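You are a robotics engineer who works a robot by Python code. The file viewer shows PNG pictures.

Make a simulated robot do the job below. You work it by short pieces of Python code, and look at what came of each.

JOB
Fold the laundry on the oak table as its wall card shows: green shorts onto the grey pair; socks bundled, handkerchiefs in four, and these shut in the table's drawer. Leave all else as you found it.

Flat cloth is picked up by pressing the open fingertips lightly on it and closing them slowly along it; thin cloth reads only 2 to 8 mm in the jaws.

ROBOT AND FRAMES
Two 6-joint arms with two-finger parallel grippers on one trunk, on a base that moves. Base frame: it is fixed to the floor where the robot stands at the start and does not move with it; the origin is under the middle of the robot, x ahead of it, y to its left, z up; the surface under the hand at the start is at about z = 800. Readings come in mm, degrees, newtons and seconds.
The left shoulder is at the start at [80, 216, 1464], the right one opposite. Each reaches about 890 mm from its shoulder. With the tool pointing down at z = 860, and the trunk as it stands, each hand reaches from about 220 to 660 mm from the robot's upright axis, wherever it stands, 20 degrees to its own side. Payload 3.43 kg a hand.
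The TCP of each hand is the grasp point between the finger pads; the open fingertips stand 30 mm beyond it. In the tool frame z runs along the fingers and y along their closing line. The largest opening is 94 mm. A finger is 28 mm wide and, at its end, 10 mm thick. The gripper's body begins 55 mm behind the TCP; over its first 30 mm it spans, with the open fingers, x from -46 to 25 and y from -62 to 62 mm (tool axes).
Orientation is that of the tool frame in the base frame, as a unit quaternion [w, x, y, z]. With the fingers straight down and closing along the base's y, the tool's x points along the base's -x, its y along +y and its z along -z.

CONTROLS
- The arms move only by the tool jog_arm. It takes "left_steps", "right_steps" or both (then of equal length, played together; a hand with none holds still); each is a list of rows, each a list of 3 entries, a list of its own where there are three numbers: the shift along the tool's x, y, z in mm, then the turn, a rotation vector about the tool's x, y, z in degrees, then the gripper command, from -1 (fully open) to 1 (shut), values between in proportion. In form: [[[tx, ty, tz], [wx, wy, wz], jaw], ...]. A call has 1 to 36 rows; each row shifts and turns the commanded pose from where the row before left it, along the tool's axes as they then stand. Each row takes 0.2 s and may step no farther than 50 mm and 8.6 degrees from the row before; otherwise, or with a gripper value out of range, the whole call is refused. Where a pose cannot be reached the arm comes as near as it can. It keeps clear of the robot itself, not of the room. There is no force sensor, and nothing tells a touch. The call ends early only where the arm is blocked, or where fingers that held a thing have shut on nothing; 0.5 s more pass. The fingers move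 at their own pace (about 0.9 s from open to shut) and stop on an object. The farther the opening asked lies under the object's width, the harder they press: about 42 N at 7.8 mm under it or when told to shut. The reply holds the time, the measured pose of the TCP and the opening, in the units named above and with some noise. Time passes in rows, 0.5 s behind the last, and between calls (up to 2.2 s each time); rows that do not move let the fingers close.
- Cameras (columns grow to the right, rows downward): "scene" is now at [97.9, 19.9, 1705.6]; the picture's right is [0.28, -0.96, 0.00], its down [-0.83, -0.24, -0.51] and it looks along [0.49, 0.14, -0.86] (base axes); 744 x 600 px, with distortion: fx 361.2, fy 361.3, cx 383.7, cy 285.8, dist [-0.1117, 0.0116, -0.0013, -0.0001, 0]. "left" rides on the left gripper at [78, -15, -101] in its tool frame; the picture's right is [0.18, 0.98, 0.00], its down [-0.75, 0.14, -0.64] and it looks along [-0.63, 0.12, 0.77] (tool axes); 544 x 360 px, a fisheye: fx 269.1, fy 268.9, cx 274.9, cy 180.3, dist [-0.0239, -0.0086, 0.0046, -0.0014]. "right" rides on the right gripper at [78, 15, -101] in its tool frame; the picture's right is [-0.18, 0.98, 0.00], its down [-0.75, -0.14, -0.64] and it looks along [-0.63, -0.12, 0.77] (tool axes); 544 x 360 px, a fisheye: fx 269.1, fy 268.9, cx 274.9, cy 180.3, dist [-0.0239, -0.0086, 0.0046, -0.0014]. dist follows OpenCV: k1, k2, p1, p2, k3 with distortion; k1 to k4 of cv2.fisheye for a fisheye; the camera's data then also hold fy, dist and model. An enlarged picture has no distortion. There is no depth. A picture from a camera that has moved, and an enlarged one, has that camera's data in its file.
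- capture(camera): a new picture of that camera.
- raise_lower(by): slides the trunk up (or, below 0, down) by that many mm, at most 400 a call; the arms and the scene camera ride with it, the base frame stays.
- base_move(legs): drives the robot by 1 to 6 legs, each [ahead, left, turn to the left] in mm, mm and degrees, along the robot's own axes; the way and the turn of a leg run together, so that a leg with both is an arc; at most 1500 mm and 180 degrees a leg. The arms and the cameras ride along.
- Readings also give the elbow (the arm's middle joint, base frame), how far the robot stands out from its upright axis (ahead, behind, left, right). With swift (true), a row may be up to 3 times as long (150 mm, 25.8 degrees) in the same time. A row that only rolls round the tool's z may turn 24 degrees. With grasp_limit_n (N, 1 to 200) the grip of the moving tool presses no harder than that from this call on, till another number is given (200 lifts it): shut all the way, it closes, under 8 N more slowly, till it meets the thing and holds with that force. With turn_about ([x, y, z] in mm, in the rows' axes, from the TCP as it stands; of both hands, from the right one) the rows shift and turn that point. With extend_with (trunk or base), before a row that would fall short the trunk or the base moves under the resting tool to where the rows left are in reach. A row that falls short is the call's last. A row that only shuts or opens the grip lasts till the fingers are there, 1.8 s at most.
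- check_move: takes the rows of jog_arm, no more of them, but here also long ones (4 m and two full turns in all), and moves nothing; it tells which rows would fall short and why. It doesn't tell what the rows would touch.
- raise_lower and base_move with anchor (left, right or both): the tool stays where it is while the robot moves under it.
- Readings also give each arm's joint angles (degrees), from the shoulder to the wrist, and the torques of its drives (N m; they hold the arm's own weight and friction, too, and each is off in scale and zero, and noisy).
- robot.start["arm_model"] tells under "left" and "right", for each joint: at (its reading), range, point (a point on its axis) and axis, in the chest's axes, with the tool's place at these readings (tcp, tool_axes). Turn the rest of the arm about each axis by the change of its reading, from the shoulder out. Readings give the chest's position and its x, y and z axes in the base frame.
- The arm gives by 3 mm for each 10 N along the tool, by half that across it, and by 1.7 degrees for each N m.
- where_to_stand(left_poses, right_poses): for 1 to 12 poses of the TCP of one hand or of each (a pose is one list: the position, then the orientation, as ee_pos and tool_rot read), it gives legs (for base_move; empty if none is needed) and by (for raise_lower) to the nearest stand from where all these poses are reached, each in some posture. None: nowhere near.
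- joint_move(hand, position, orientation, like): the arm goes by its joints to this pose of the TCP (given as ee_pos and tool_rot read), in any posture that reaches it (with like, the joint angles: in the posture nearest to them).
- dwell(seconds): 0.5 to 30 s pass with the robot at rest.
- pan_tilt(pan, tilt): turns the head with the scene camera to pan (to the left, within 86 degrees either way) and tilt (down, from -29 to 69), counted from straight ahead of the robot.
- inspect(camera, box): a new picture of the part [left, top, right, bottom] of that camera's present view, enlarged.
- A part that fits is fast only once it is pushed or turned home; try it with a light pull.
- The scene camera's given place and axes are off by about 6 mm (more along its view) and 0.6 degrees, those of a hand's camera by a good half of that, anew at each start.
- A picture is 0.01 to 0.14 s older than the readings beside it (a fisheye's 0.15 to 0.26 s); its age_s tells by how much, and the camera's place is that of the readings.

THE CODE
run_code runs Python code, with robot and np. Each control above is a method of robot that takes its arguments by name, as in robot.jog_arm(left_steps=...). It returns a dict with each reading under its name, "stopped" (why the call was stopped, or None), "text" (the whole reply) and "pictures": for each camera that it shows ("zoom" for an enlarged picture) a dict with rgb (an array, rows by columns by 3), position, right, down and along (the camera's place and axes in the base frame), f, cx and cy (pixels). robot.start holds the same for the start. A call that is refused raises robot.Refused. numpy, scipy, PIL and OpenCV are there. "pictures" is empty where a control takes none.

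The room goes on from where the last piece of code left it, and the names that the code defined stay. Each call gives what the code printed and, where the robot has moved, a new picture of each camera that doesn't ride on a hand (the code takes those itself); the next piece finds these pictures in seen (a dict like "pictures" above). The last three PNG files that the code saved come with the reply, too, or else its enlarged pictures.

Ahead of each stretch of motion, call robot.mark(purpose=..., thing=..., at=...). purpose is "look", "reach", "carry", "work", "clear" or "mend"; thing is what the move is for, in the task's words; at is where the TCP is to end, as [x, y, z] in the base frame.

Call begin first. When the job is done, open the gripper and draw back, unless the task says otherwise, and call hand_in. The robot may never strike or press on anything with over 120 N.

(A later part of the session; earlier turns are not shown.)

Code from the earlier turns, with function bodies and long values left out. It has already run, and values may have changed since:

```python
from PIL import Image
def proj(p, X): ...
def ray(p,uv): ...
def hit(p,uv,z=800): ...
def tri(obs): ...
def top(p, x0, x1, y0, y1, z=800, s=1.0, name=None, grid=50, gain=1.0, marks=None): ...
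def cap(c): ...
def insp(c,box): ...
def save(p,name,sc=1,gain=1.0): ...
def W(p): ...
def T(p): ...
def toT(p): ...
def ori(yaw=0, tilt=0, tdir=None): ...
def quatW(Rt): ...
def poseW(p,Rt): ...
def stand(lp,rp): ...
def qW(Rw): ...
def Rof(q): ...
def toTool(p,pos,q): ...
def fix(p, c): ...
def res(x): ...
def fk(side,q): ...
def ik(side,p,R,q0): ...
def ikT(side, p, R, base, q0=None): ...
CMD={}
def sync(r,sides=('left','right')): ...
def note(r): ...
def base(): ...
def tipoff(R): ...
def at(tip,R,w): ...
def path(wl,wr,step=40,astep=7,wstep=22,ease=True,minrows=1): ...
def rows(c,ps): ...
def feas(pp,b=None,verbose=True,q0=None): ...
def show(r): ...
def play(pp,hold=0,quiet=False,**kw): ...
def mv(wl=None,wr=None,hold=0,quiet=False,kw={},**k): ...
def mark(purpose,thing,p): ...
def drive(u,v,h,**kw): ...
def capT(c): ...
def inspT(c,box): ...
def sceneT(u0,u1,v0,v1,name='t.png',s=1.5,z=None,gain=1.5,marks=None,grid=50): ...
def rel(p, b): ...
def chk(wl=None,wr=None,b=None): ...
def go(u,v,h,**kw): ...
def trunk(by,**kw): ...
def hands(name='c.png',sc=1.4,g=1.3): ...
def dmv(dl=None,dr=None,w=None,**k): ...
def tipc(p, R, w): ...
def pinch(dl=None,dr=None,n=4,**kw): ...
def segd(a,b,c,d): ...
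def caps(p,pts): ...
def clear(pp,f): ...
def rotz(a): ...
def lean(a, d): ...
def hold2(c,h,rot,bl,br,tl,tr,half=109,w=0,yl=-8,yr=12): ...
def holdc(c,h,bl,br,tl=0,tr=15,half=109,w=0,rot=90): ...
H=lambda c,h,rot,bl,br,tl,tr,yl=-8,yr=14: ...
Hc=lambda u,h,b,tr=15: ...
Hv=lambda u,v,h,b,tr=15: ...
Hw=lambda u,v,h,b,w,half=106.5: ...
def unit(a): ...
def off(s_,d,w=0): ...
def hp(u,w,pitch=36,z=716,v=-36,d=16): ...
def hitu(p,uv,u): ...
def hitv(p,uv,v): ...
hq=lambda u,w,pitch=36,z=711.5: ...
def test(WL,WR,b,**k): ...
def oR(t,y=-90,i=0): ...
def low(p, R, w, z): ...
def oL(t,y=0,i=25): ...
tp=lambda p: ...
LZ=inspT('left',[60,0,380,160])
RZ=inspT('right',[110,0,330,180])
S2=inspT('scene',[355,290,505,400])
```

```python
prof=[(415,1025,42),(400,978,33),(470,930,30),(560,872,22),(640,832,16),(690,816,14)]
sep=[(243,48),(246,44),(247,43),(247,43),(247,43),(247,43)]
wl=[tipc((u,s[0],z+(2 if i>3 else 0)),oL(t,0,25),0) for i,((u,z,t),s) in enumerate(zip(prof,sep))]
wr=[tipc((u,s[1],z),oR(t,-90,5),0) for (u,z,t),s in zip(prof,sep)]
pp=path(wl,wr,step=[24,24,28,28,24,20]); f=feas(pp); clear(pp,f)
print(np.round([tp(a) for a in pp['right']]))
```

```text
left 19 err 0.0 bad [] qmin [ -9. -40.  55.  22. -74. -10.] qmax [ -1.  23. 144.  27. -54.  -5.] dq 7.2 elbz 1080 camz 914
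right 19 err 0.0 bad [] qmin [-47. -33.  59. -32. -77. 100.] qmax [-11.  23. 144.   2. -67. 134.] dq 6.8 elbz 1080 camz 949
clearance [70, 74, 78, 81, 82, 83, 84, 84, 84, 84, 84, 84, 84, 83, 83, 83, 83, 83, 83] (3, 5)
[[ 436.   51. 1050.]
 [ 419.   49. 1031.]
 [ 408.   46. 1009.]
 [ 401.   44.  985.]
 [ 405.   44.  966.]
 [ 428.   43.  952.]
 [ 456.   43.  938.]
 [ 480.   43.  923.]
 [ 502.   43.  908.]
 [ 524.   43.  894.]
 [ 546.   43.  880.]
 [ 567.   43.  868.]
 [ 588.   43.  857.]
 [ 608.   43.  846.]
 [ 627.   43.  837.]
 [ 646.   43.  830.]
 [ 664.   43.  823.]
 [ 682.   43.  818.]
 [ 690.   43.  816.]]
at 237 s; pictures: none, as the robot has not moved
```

```python
r=play({k:v[:11] for k,v in pp.items()})
LZ=inspT('left',[40,0,400,180]); save(LZ,'l.png',1.6,2.2)
S2=inspT('scene',[345,260,525,410]); save(S2,'s.png',1.4,2.0)
```

```text
left tcp [535.8 259.1 905.6] tip [533.7 246.4 875.1] err [ 0.4 -0.6  0.7] rot [-0.4 -0.2 -0.2] w 2.2 tq [1.73, 4.78, 0.29, 7.58, 0.58, 0.32, -0.14]
right tcp [536.7  40.2 908.7] tip [549.   28.9 880.1] err [ 2.3 -0.2  1.1] rot [-0.3 -0.2 -0.3] w 2.2 tq [0.95, 9.06, 0.33, 7.83, 0.26, 0.58, 0.12]
t 240.7 stopped None base [  78.7  142.6    0.  1443.5]
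at 241 s; pictures: scene, l.png, s.png
```

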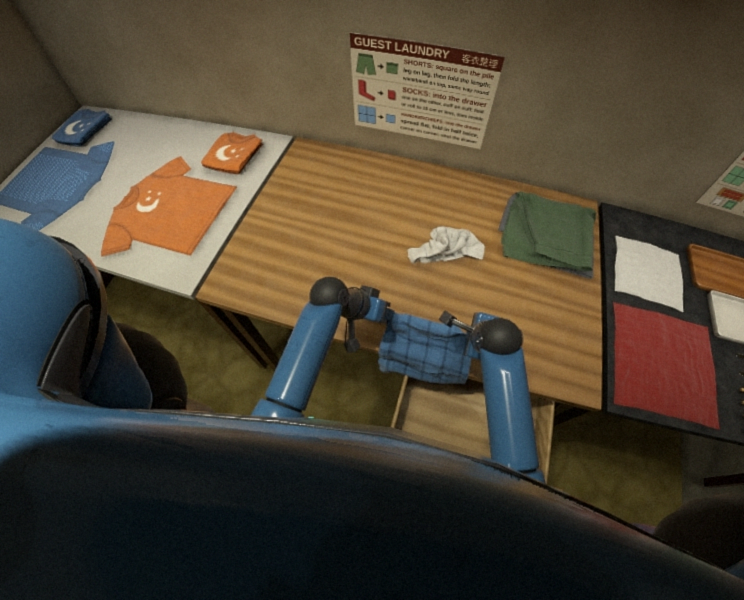

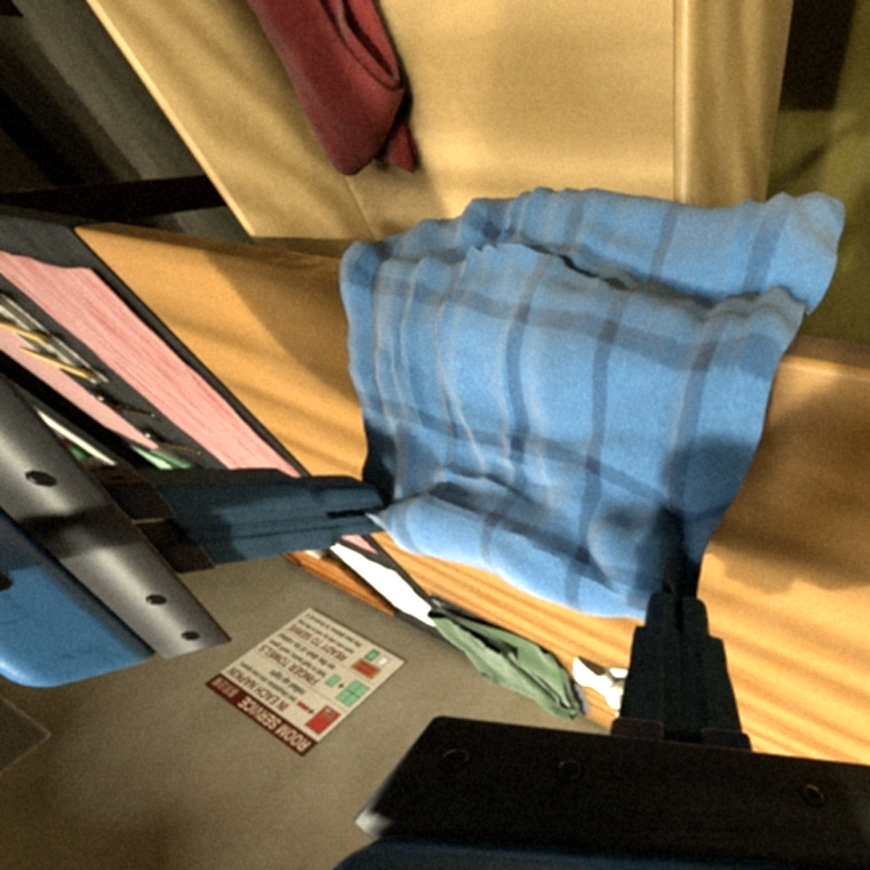

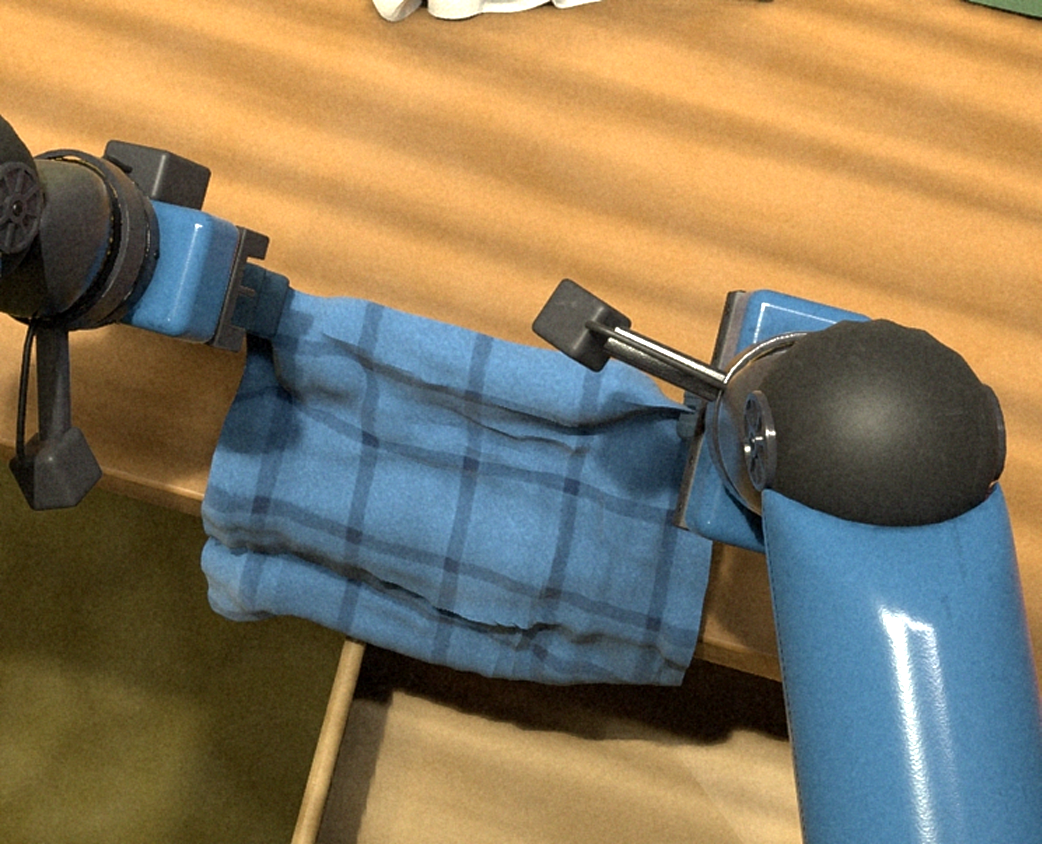

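```python
r=play({k:v[11:] for k,v in pp.items()})
Z=sceneT(420,780,-40,320,s=2.6,gain=1.7)
L1,R1=hands(sc=1.5,g=1.5)
```

```text
left tcp [683.5 258.1 845.6] tip [676.5 245.5 815.8] err [ 0.1 -1.5  1.2] rot [ 0.  -0.2  0.2] w 2.2 tq [1.4, 13.65, 0.64, 7.01, 0.51, 0.16, -0.1]
right tcp [684.3  39.4 846.7] tip [691.8  28.1 816.5] err [ 1.5 -1.   1.7] rot [-0.2 -0.3 -0.1] w 2.2 tq [1.34, 17.88, 0.75, 8.09, 0.38, 0.48, 0.12]
t 243.1 stopped None base [  78.2  142.7    0.  1443.5]
at 243 s; pictures: scene, t.png, c.png
```

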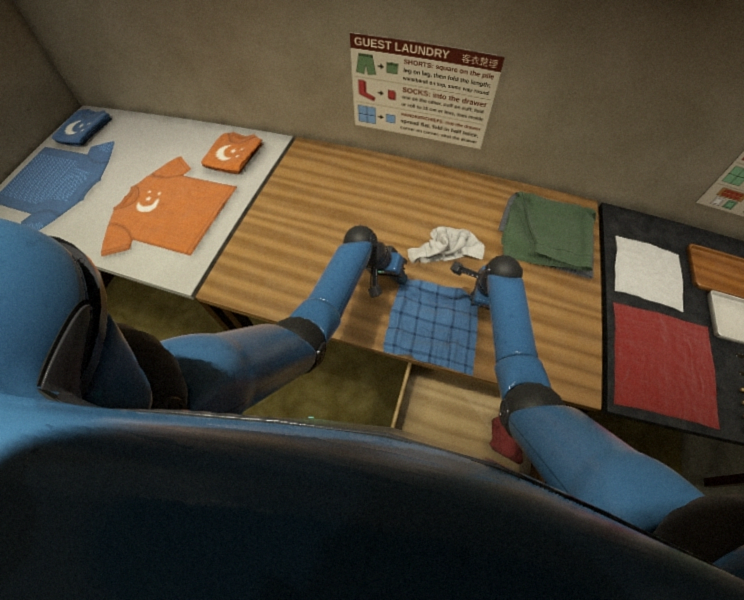

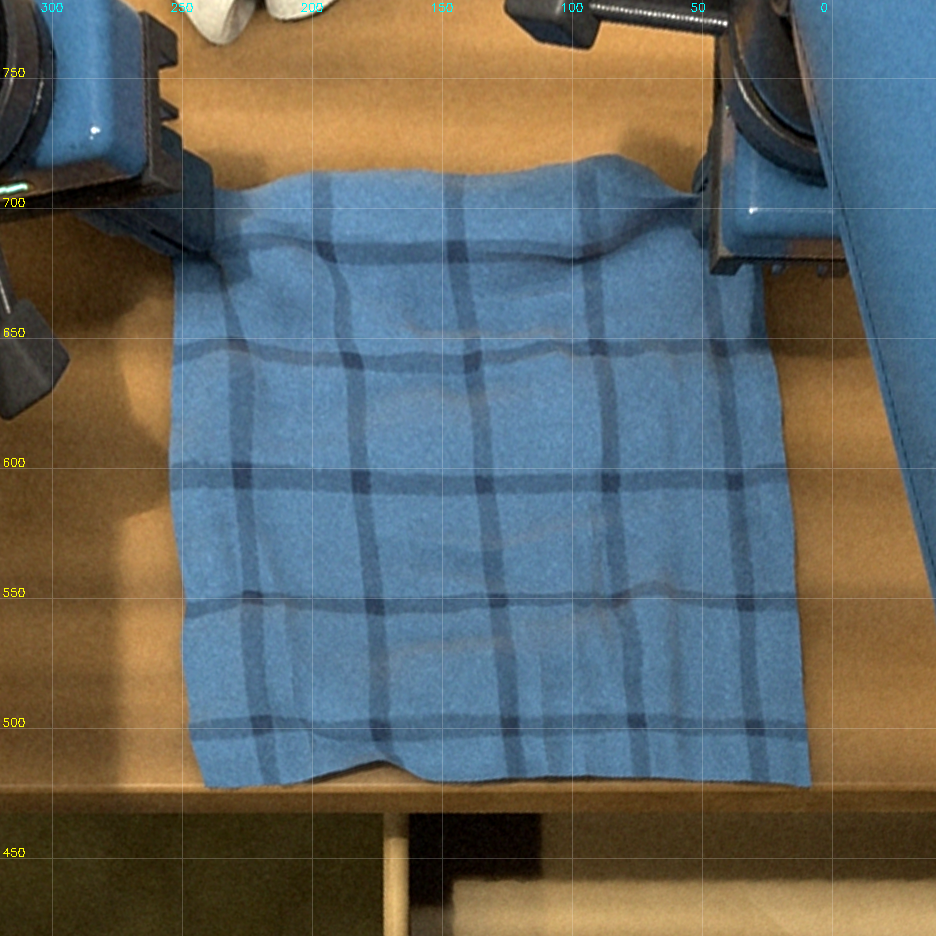

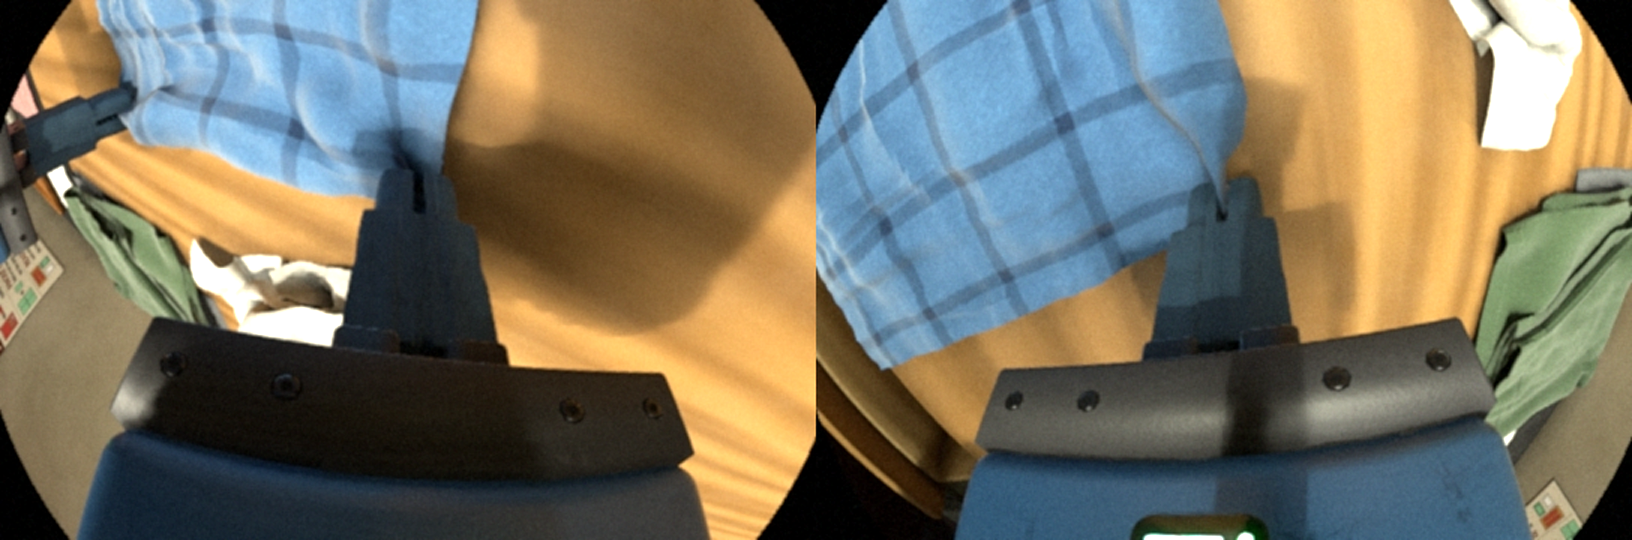

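```python
wl=[tipc((702,245,813),oL(14,0,16),0),low((707,244),oL(14,0,6),0,802.5)]
wr=[tipc((702,43,813),oR(14,-90,3),0),tipc((707,43,811),oR(14,-90,2),0)]
r=mv(wl,wr,step=10,quiet=True)
mark('clear',"blue handkerchief, left corner",(712,250,865))
wl=[low((707,256),oL(14,0,3),28,803),low((707,262),oL(14,-5,3),32,818),low((715,248),lean(14,0)@ori(-60,0),34,842),low((716,240),lean(14,0)@ori(-88,0),34,842)]
r=mv(wl,None,step=[8,14,25,25],wstep=12)
Z=sceneT(460,780,-20,300,s=2.8,gain=1.7)
L1,R1=hands(sc=1.5,g=1.5)
```

```text
left tcp [709.5 238.5 878.8] tip [716.7 240.8 849.7] err [ 0.8 -1.5  1. ] rot [-0.1 -0.2 -0.1] w 34.3 tq [1.82, 14.92, 0.41, 6.97, 0.04, 0.09, -0.12]
right tcp [702.1  41.  841.4] tip [709.4  32.5 812. ] err [ 2.4 -1.   1.3] rot [-0.2 -0.3  0.1] w 2.2 tq [1.17, 19.2, 0.35, 7.42, 0.32, 0.5, 0.05]
t 248.2 stopped None base [  78.9  142.7    0.  1443.5]
at 248 s; pictures: scene, t.png, c.png
```

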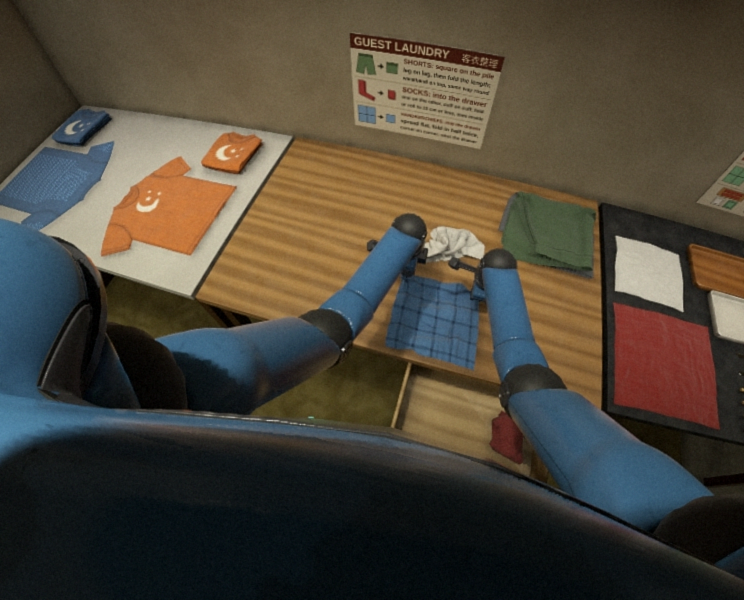

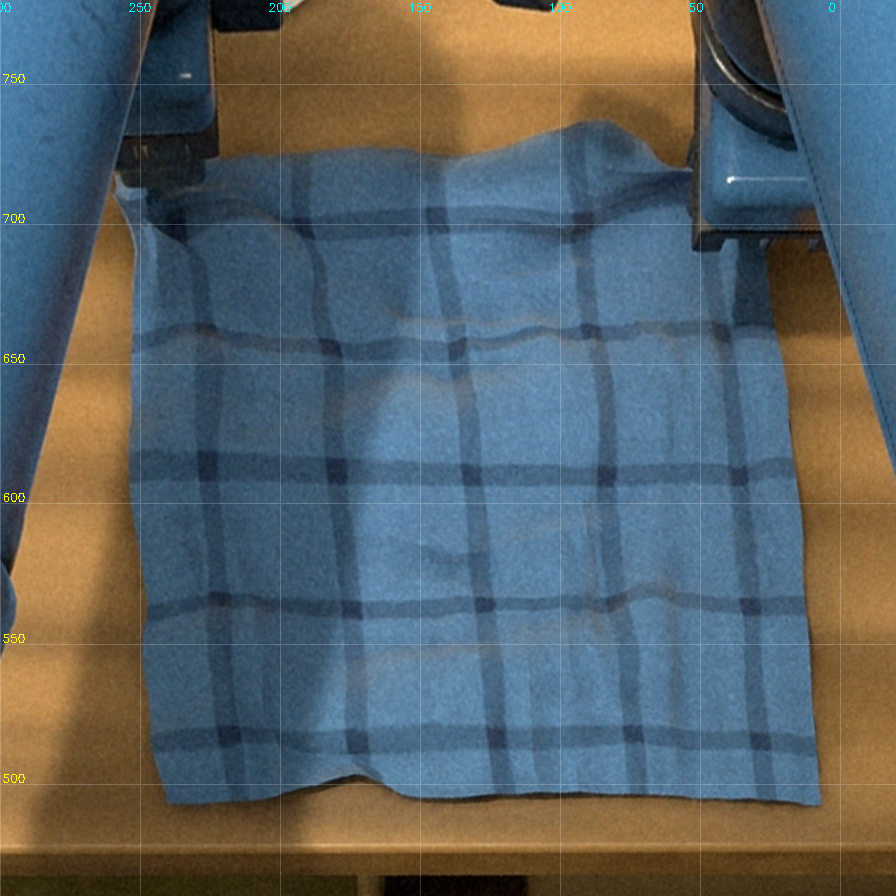

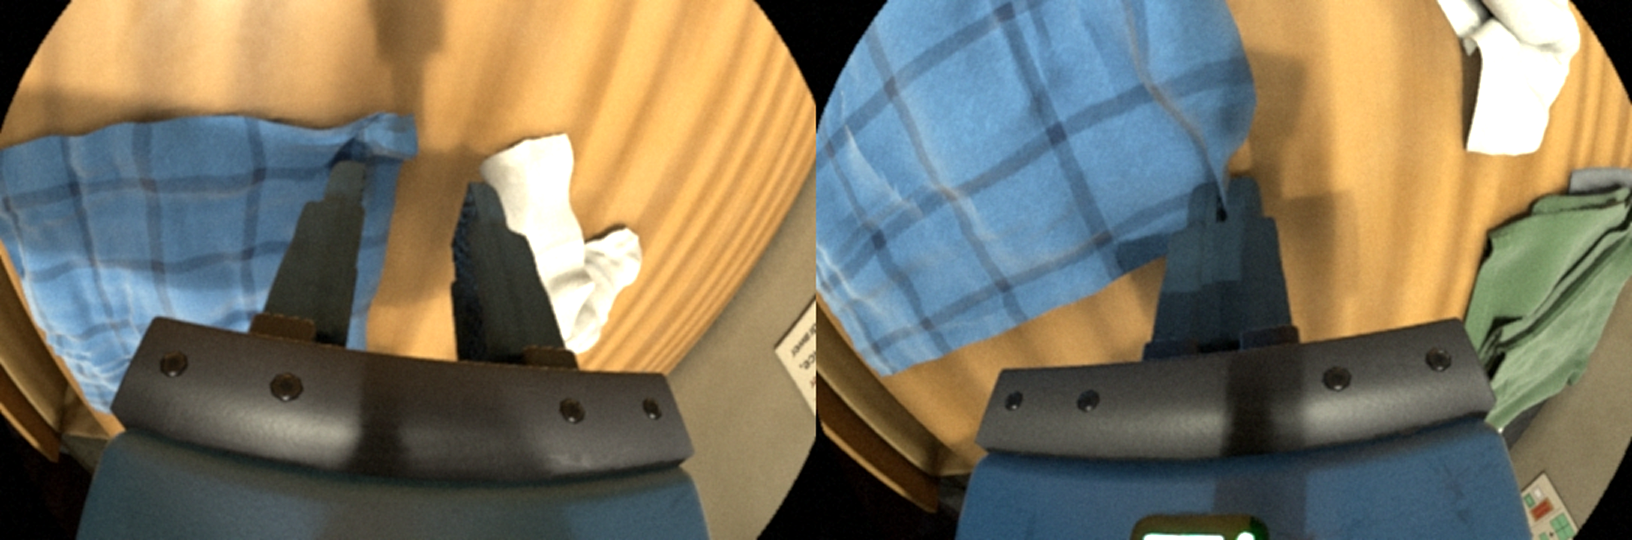

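```python
LZ=inspT('left',[195,50,315,150]); save(LZ,'l.png',1.5,1.7)
top(LZ,660,760,200,290,z=804,s=8,name='t.png',gain=1.7,grid=10)
RZ=inspT('right',[215,50,335,160]); save(RZ,'r.png',1.5,1.7)
```

```text
at 248 s; pictures: l.png, t.png, r.png
```

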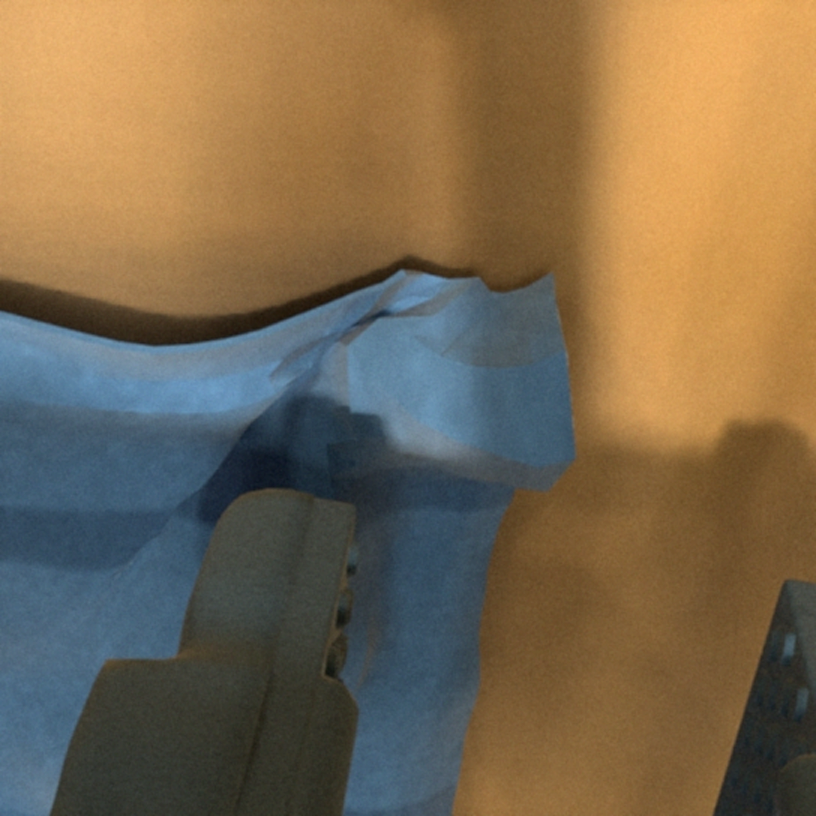

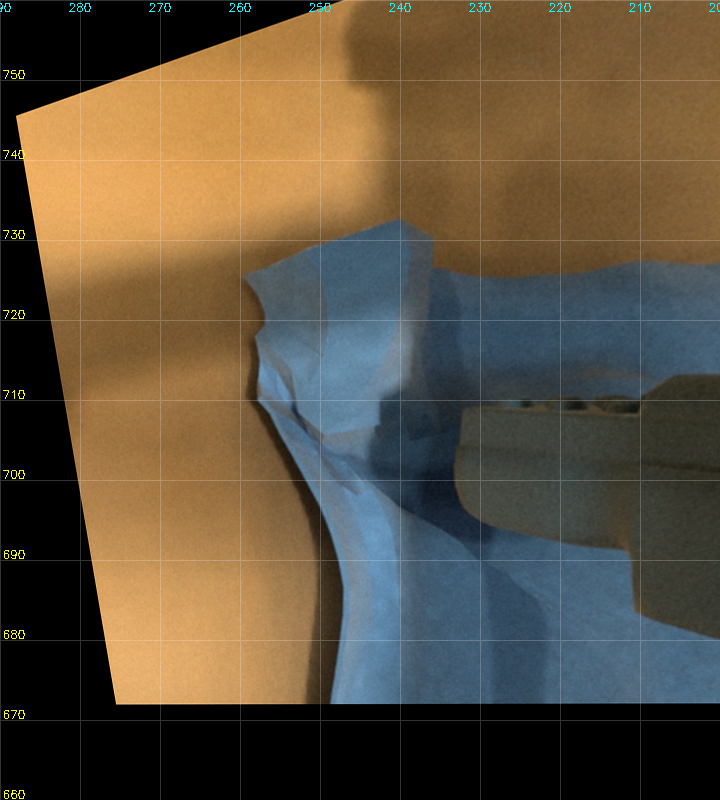

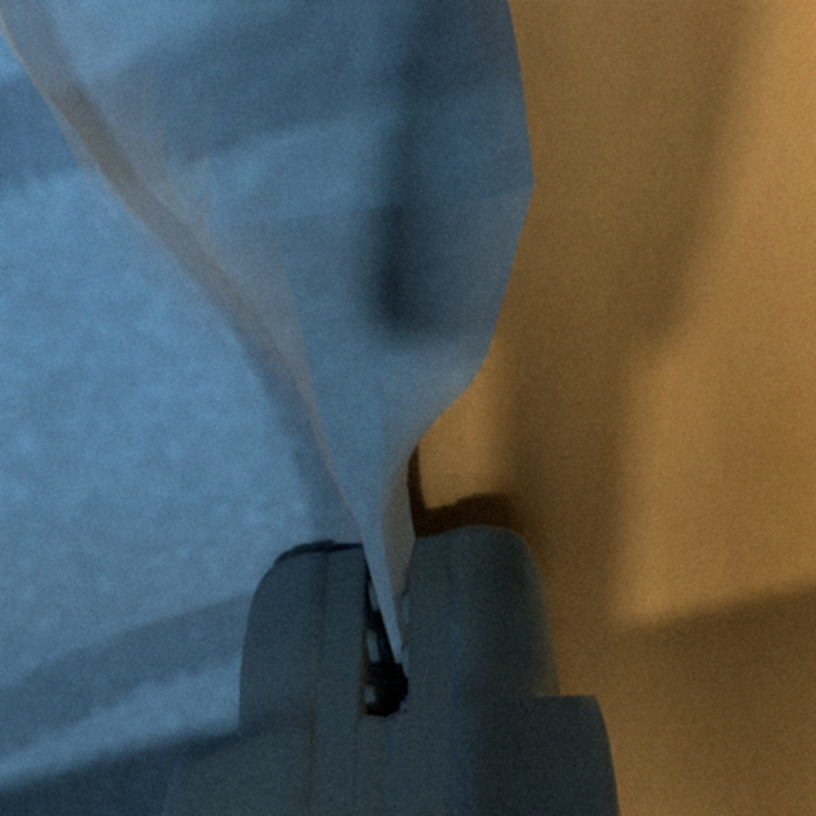

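```python
mark('reach',"blue handkerchief, far left corner",(716,228,831))
trunk(-95,anchor='both')
print(np.round(tp(CMD['right']),1),np.round(tp(CMD['left']),1))
RL=lean(1.3,180)@ori(-90,0)
wl=[low((716,230),lean(3,0)@ori(-90,0),34,818),low((715.5,228),RL,34,799.2)]
wr=[tipc((707,43,810),oR(4,-90,1),0),tipc((707,43,807),oR(0,-90,0),0)]
pp=path(wl,wr,step=[16,10]); f=feas(pp); clear(pp,f)
if max(f['left'][1].max(),f['right'][1].max())<1: r=play(pp)
LZ=inspT('left',[190,40,390,210]); save(LZ,'l.png',1.3,1.8)
```

```text
left tcp [709.5 238.3 879.3] tip [716.8 240.8 850.2] err [0. 0. 0.] rot [0. 0. 0.] w 34.3 tq [1.55, 15.51, 0.73, 6.92, -0.03, 0.27, -0.17]
right tcp [701.8  41.7 841.8] tip [709.2  34.2 812.5] err [0. 0. 0.] rot [0. 0. 0.] w 2.2 tq [1.21, 19.15, 0.26, 7.59, 0.25, 0.55, 0.1]
t 250.3 stopped None base [  79.1  142.6    0.  1348. ]
[709.1  42.6 812.7] [716.9 238.3 850.2]
left 5 err 0.0 bad [] qmin [-13.  29.  45.  -3. -90. -77.] qmax [-13.  40.  72.   0. -87. -75.] dq 9.5 elbz 1049 camz 931
right 5 err 0.0 bad [] qmin [-12.  26.  55.  -1. -90. 102.] qmax [-12.  36.  71.   0. -85. 102.] dq 5.8 elbz 1040 camz 938
clearance [48, 42, 38, 35, 34] (2, 5)
left tcp [715.7 227.7 831.3] tip [715.  227.7 801.3] err [-0.5 -0.3  1.5] rot [ 0.1  0.1 -0.1] w 34.3 tq [1.43, 16.2, 0.69, 5.42, 0.05, 0.15, -0.15]
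right tcp [707.4  42.5 837.2] tip [707.4  42.5 807.2] err [ 0.4 -0.5  0.2] rot [ 0.1  0.2 -0.1] w 2.2 tq [1.74, 20.98, 0.5, 7.85, 0.42, 0.07, -0.04]
t 251.8 stopped None base [  78.2  142.5    0.  1348.1]
at 252 s; pictures: scene, l.png
```

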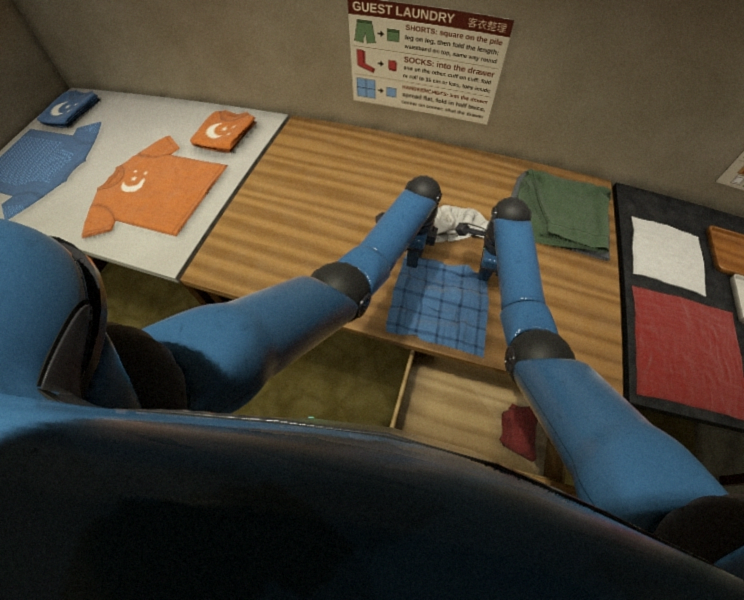

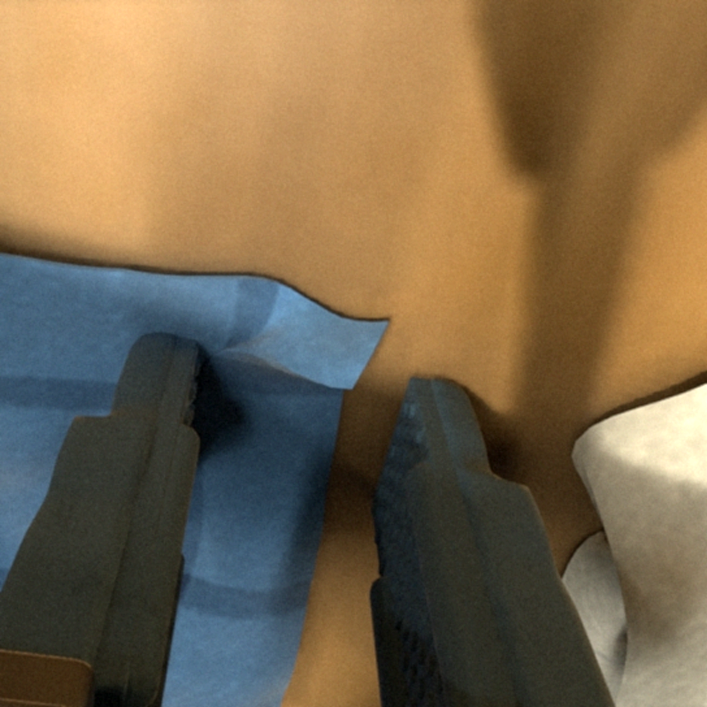

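```python
pp={'left':[low((715.5-d,228),RL,w,799.0) for d,w in ((3,26),(6,18),(9,10),(11,0))]}
r=play(pp,hold=1)
if r['left_gripper_width']>1:
    prof=[(682,836,3),(645,866,12),(600,873,25),(558,850,40),(535,828,48)]
    dv=[2,6,11,16,18.5]
    wl=[tipc((u-1,227-d,z),oL(t,-90,0),0) for (u,z,t),d in zip(prof,dv)]
    wr=[tipc((u,44-d,z),oR(t,-90,0),0) for (u,z,t),d in zip(prof,dv)]
    pp=path(wl,wr,step=22); f=feas(pp); clear(pp,f)
    if max(f['left'][1].max(),f['right'][1].max())<1:
        mark('work',"blue handkerchief: first fold",(500,116,830))
        r=play(pp)
Z=sceneT(440,700,-30,290,s=3,gain=1.7)
L1,R1=hands(sc=1.5,g=1.5)
```

```text
left tcp [706.4 227.8 831.6] tip [705.7 227.8 801.6] err [ 1.2 -0.2  2.4] rot [-0.2 -0.1 -0.3] w 2.4 tq [1.51, 13.24, 0.37, 4.77, 0.17, -0.41, -0.11]
right tcp [707.5  42.5 836.9] tip [707.5  42.5 806.9] err [ 0.5 -0.5 -0.1] rot [ 0.1  0.2 -0.1] w 2.2 tq [1.52, 21.55, 0.47, 7.73, 0.33, 0.13, 0.04]
t 253.0 stopped None base [  78.4  142.6    0.  1348. ]
left 12 err 0.0 bad [] qmin [ -37.  -17.   56.  -31. -100.  -76.] qmax [-14.  35. 115.   0. -58. -46.] dq 10.3 elbz 984 camz 916
right 12 err 0.0 bad [] qmin [ -26.  -21.   59.  -24. -100.  102.] qmax [-12.  34. 118.  -0. -52. 124.] dq 10.1 elbz 984 camz 916
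clearance [33, 32, 32, 32, 32, 32, 32, 32, 32, 32, 32, 32] (2, 5)
left tcp [510.9 209.5 847.7] tip [533.2 209.5 827.6] err [-0.8  1.  -0.4] rot [-0.3  0.2 -0.1] w 2.4 tq [2.08, 3.15, 0.51, 8.33, -0.41, 0.48, -0.2]
right tcp [512.9  25.9 848. ] tip [535.2  25.9 827.9] err [ 0.2  0.4 -0.1] rot [ 0.  -0.1 -0.1] w 2.2 tq [1.51, 5.35, 0.32, 8.66, 0.06, 0.81, -0.03]
t 256.0 stopped None base [  79.   142.5    0.  1348. ]
at 256 s; pictures: scene, t.png, c.png
```

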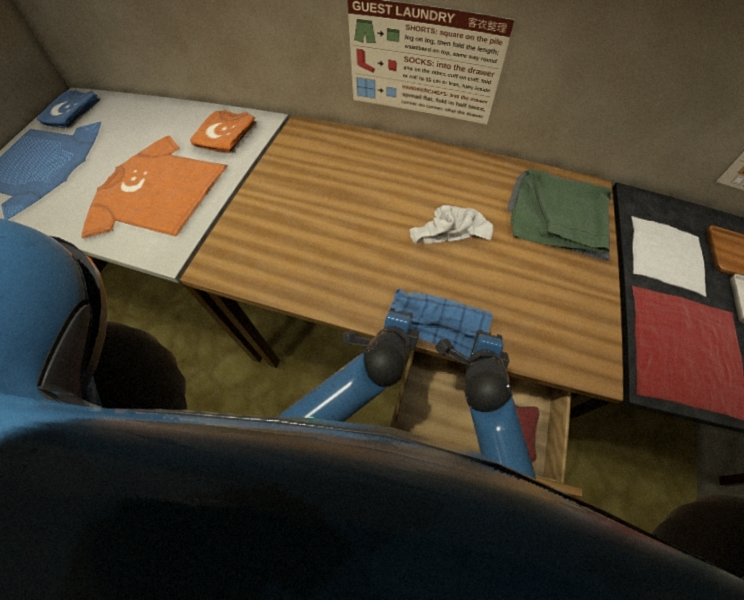

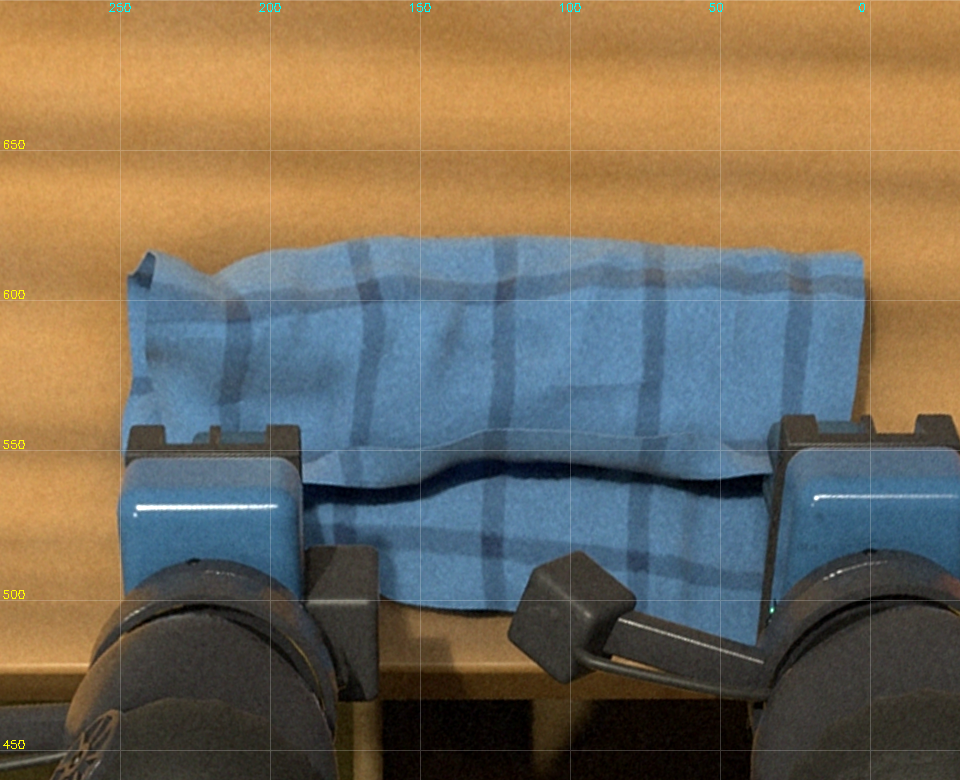

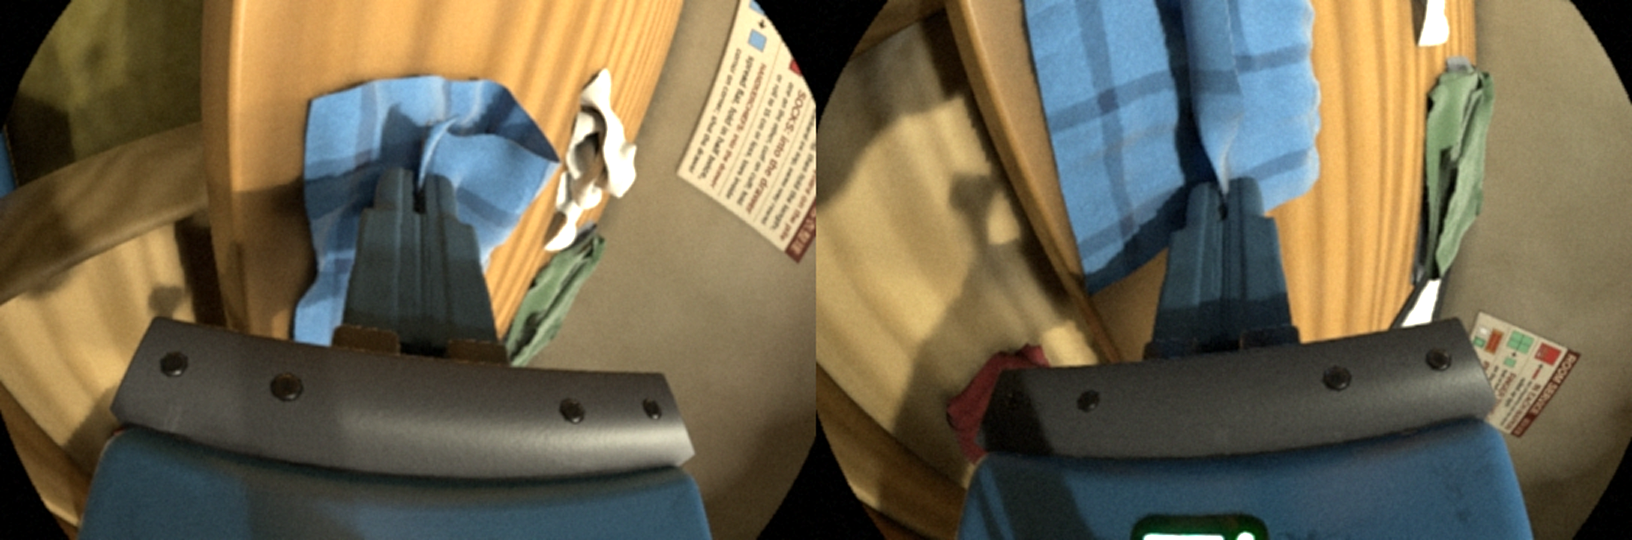

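```python
a=top(L1,460,640,150,290,z=803,s=4,gain=1.6,grid=20); b=top(R1,460,640,-30,140,z=803,s=4,gain=1.6,grid=20)
Image.fromarray(np.hstack([a,b])).save('t.png')
LZ=inspT('left',[190,30,390,210]); RZ=inspT('right',[170,0,370,200]); save(np.hstack([LZ['rgb'],RZ['rgb']]),'c.png',1.35,1.6)
```

```text
at 256 s; pictures: t.png, c.png
```

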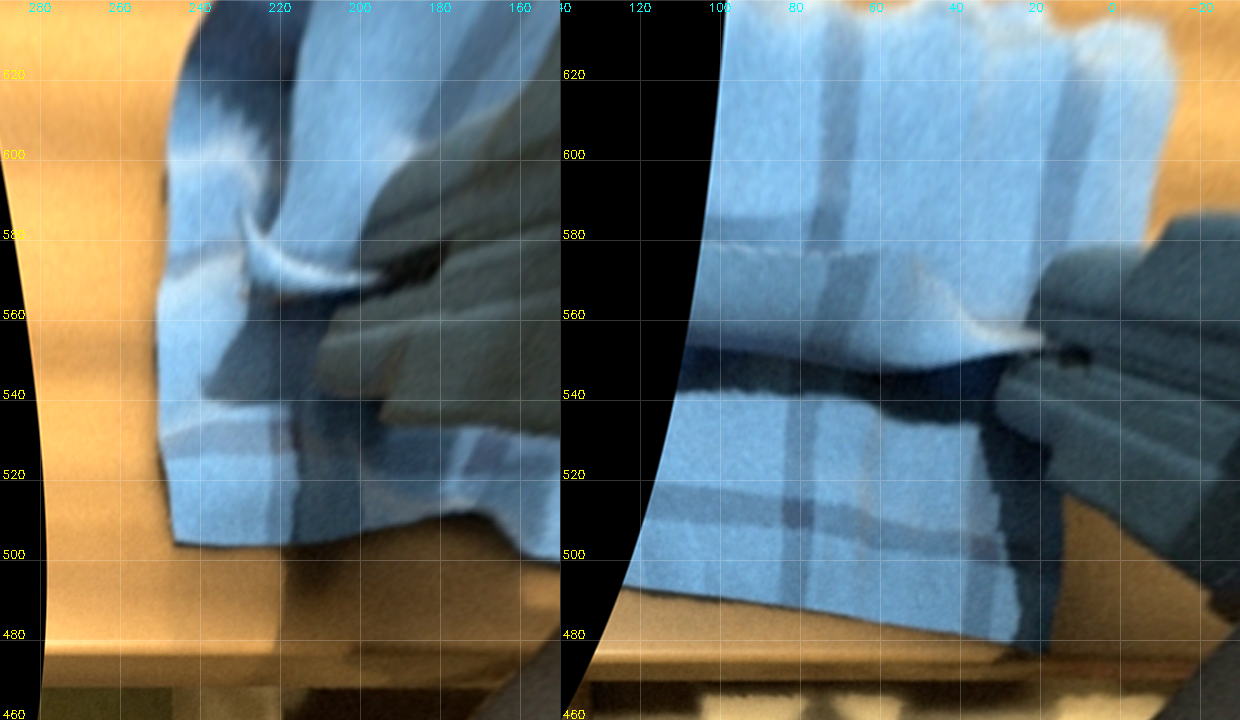

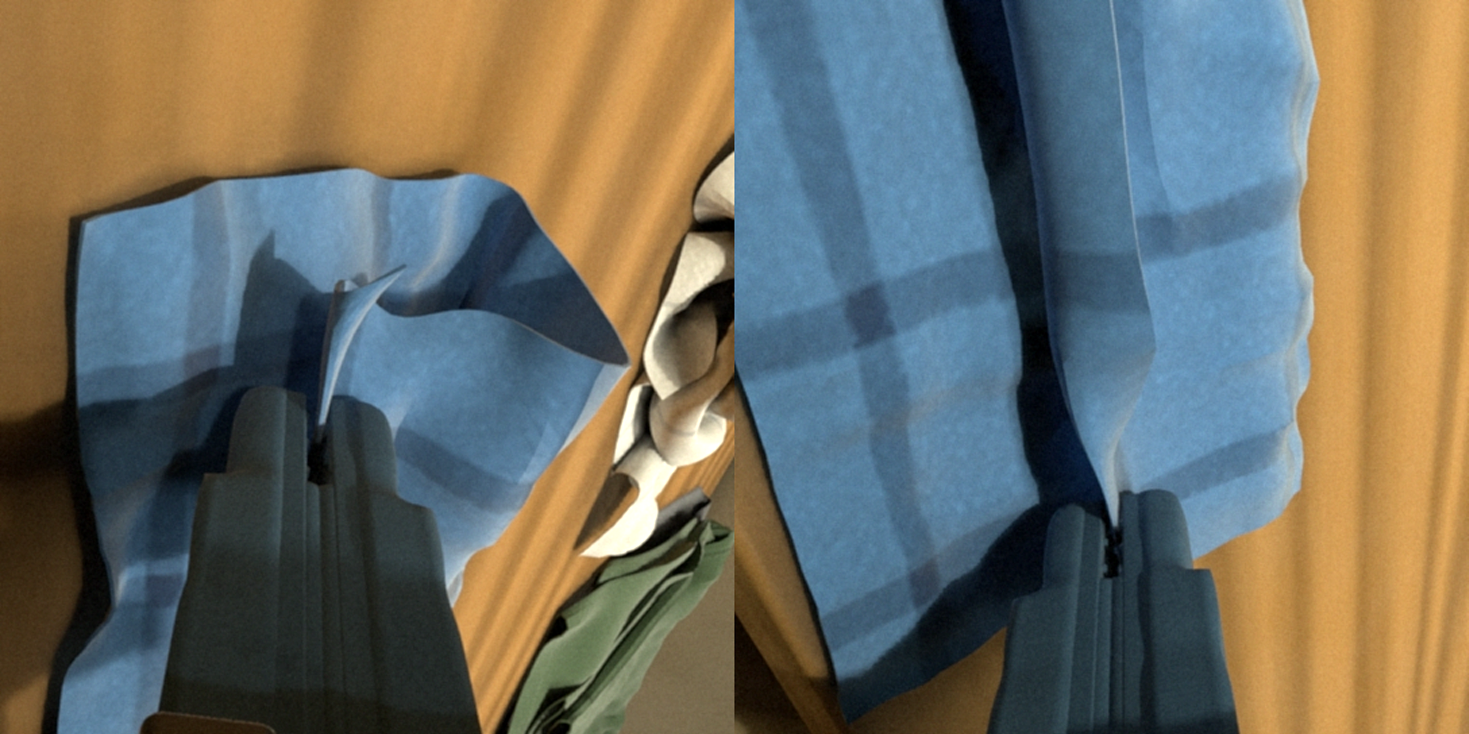

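```python
def oF(t,y): return rotz(y)@ori(-90,t,0)
print(np.round(rotz(10),2))
wl=[tipc((528,210,824),oF(52,-4),0),tipc((528,210,816),oF(54,-6),0)]
wr=[tipc((513,27,826),oF(52,-4),0),tipc((505,28,816),oF(54,-6),0)]
pp=path(wl,wr,step=10); f=feas(pp); clear(pp,f)
if max(f['left'][1].max(),f['right'][1].max())<1: r=play(pp)
L1,R1=hands(sc=1.5,g=1.5)
a=top(L1,460,640,150,290,z=803,s=4,gain=1.6,grid=20); b=top(R1,460,640,-30,140,z=803,s=4,gain=1.6,grid=20)
Image.fromarray(np.hstack([a,b])).save('s.png')
Z=sceneT(440,700,-30,290,s=3,gain=1.7)
```

```text
[[ 0.98 -0.17  0.  ]
 [ 0.17  0.98  0.  ]
 [ 0.    0.    1.  ]]
left 5 err 0.0 bad [] qmin [-37. -21. 110. -35. -57. -46.] qmax [-35. -18. 113. -32. -44. -45.] dq 3.6 elbz 992 camz 893
right 5 err 0.0 bad [] qmin [-38. -25. 112. -45. -53. 127.] qmax [-28. -22. 116. -27. -52. 150.] dq 6.8 elbz 998 camz 893
clearance [32, 32, 32, 32, 32] (2, 5)
left tcp [503.6 213.2 833. ] tip [527.7 210.7 815.4] err [-0.3  0.7 -0.6] rot [-0.  -0.1 -0.4] w 2.4 tq [1.49, 1.3, 0.65, 7.71, -0.42, 0.53, -0.1]
right tcp [481.7  30.7 833.5] tip [505.9  28.2 815.9] err [ 0.9  0.2 -0.1] rot [ 0.  -0.1 -0.2] w 2.2 tq [0.91, 2.97, 0.22, 8.23, -0.22, 0.6, 0.01]
t 257.5 stopped None base [  78.9  142.7    0.  1348. ]
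at 258 s; pictures: scene, c.png, s.png, t.png
```

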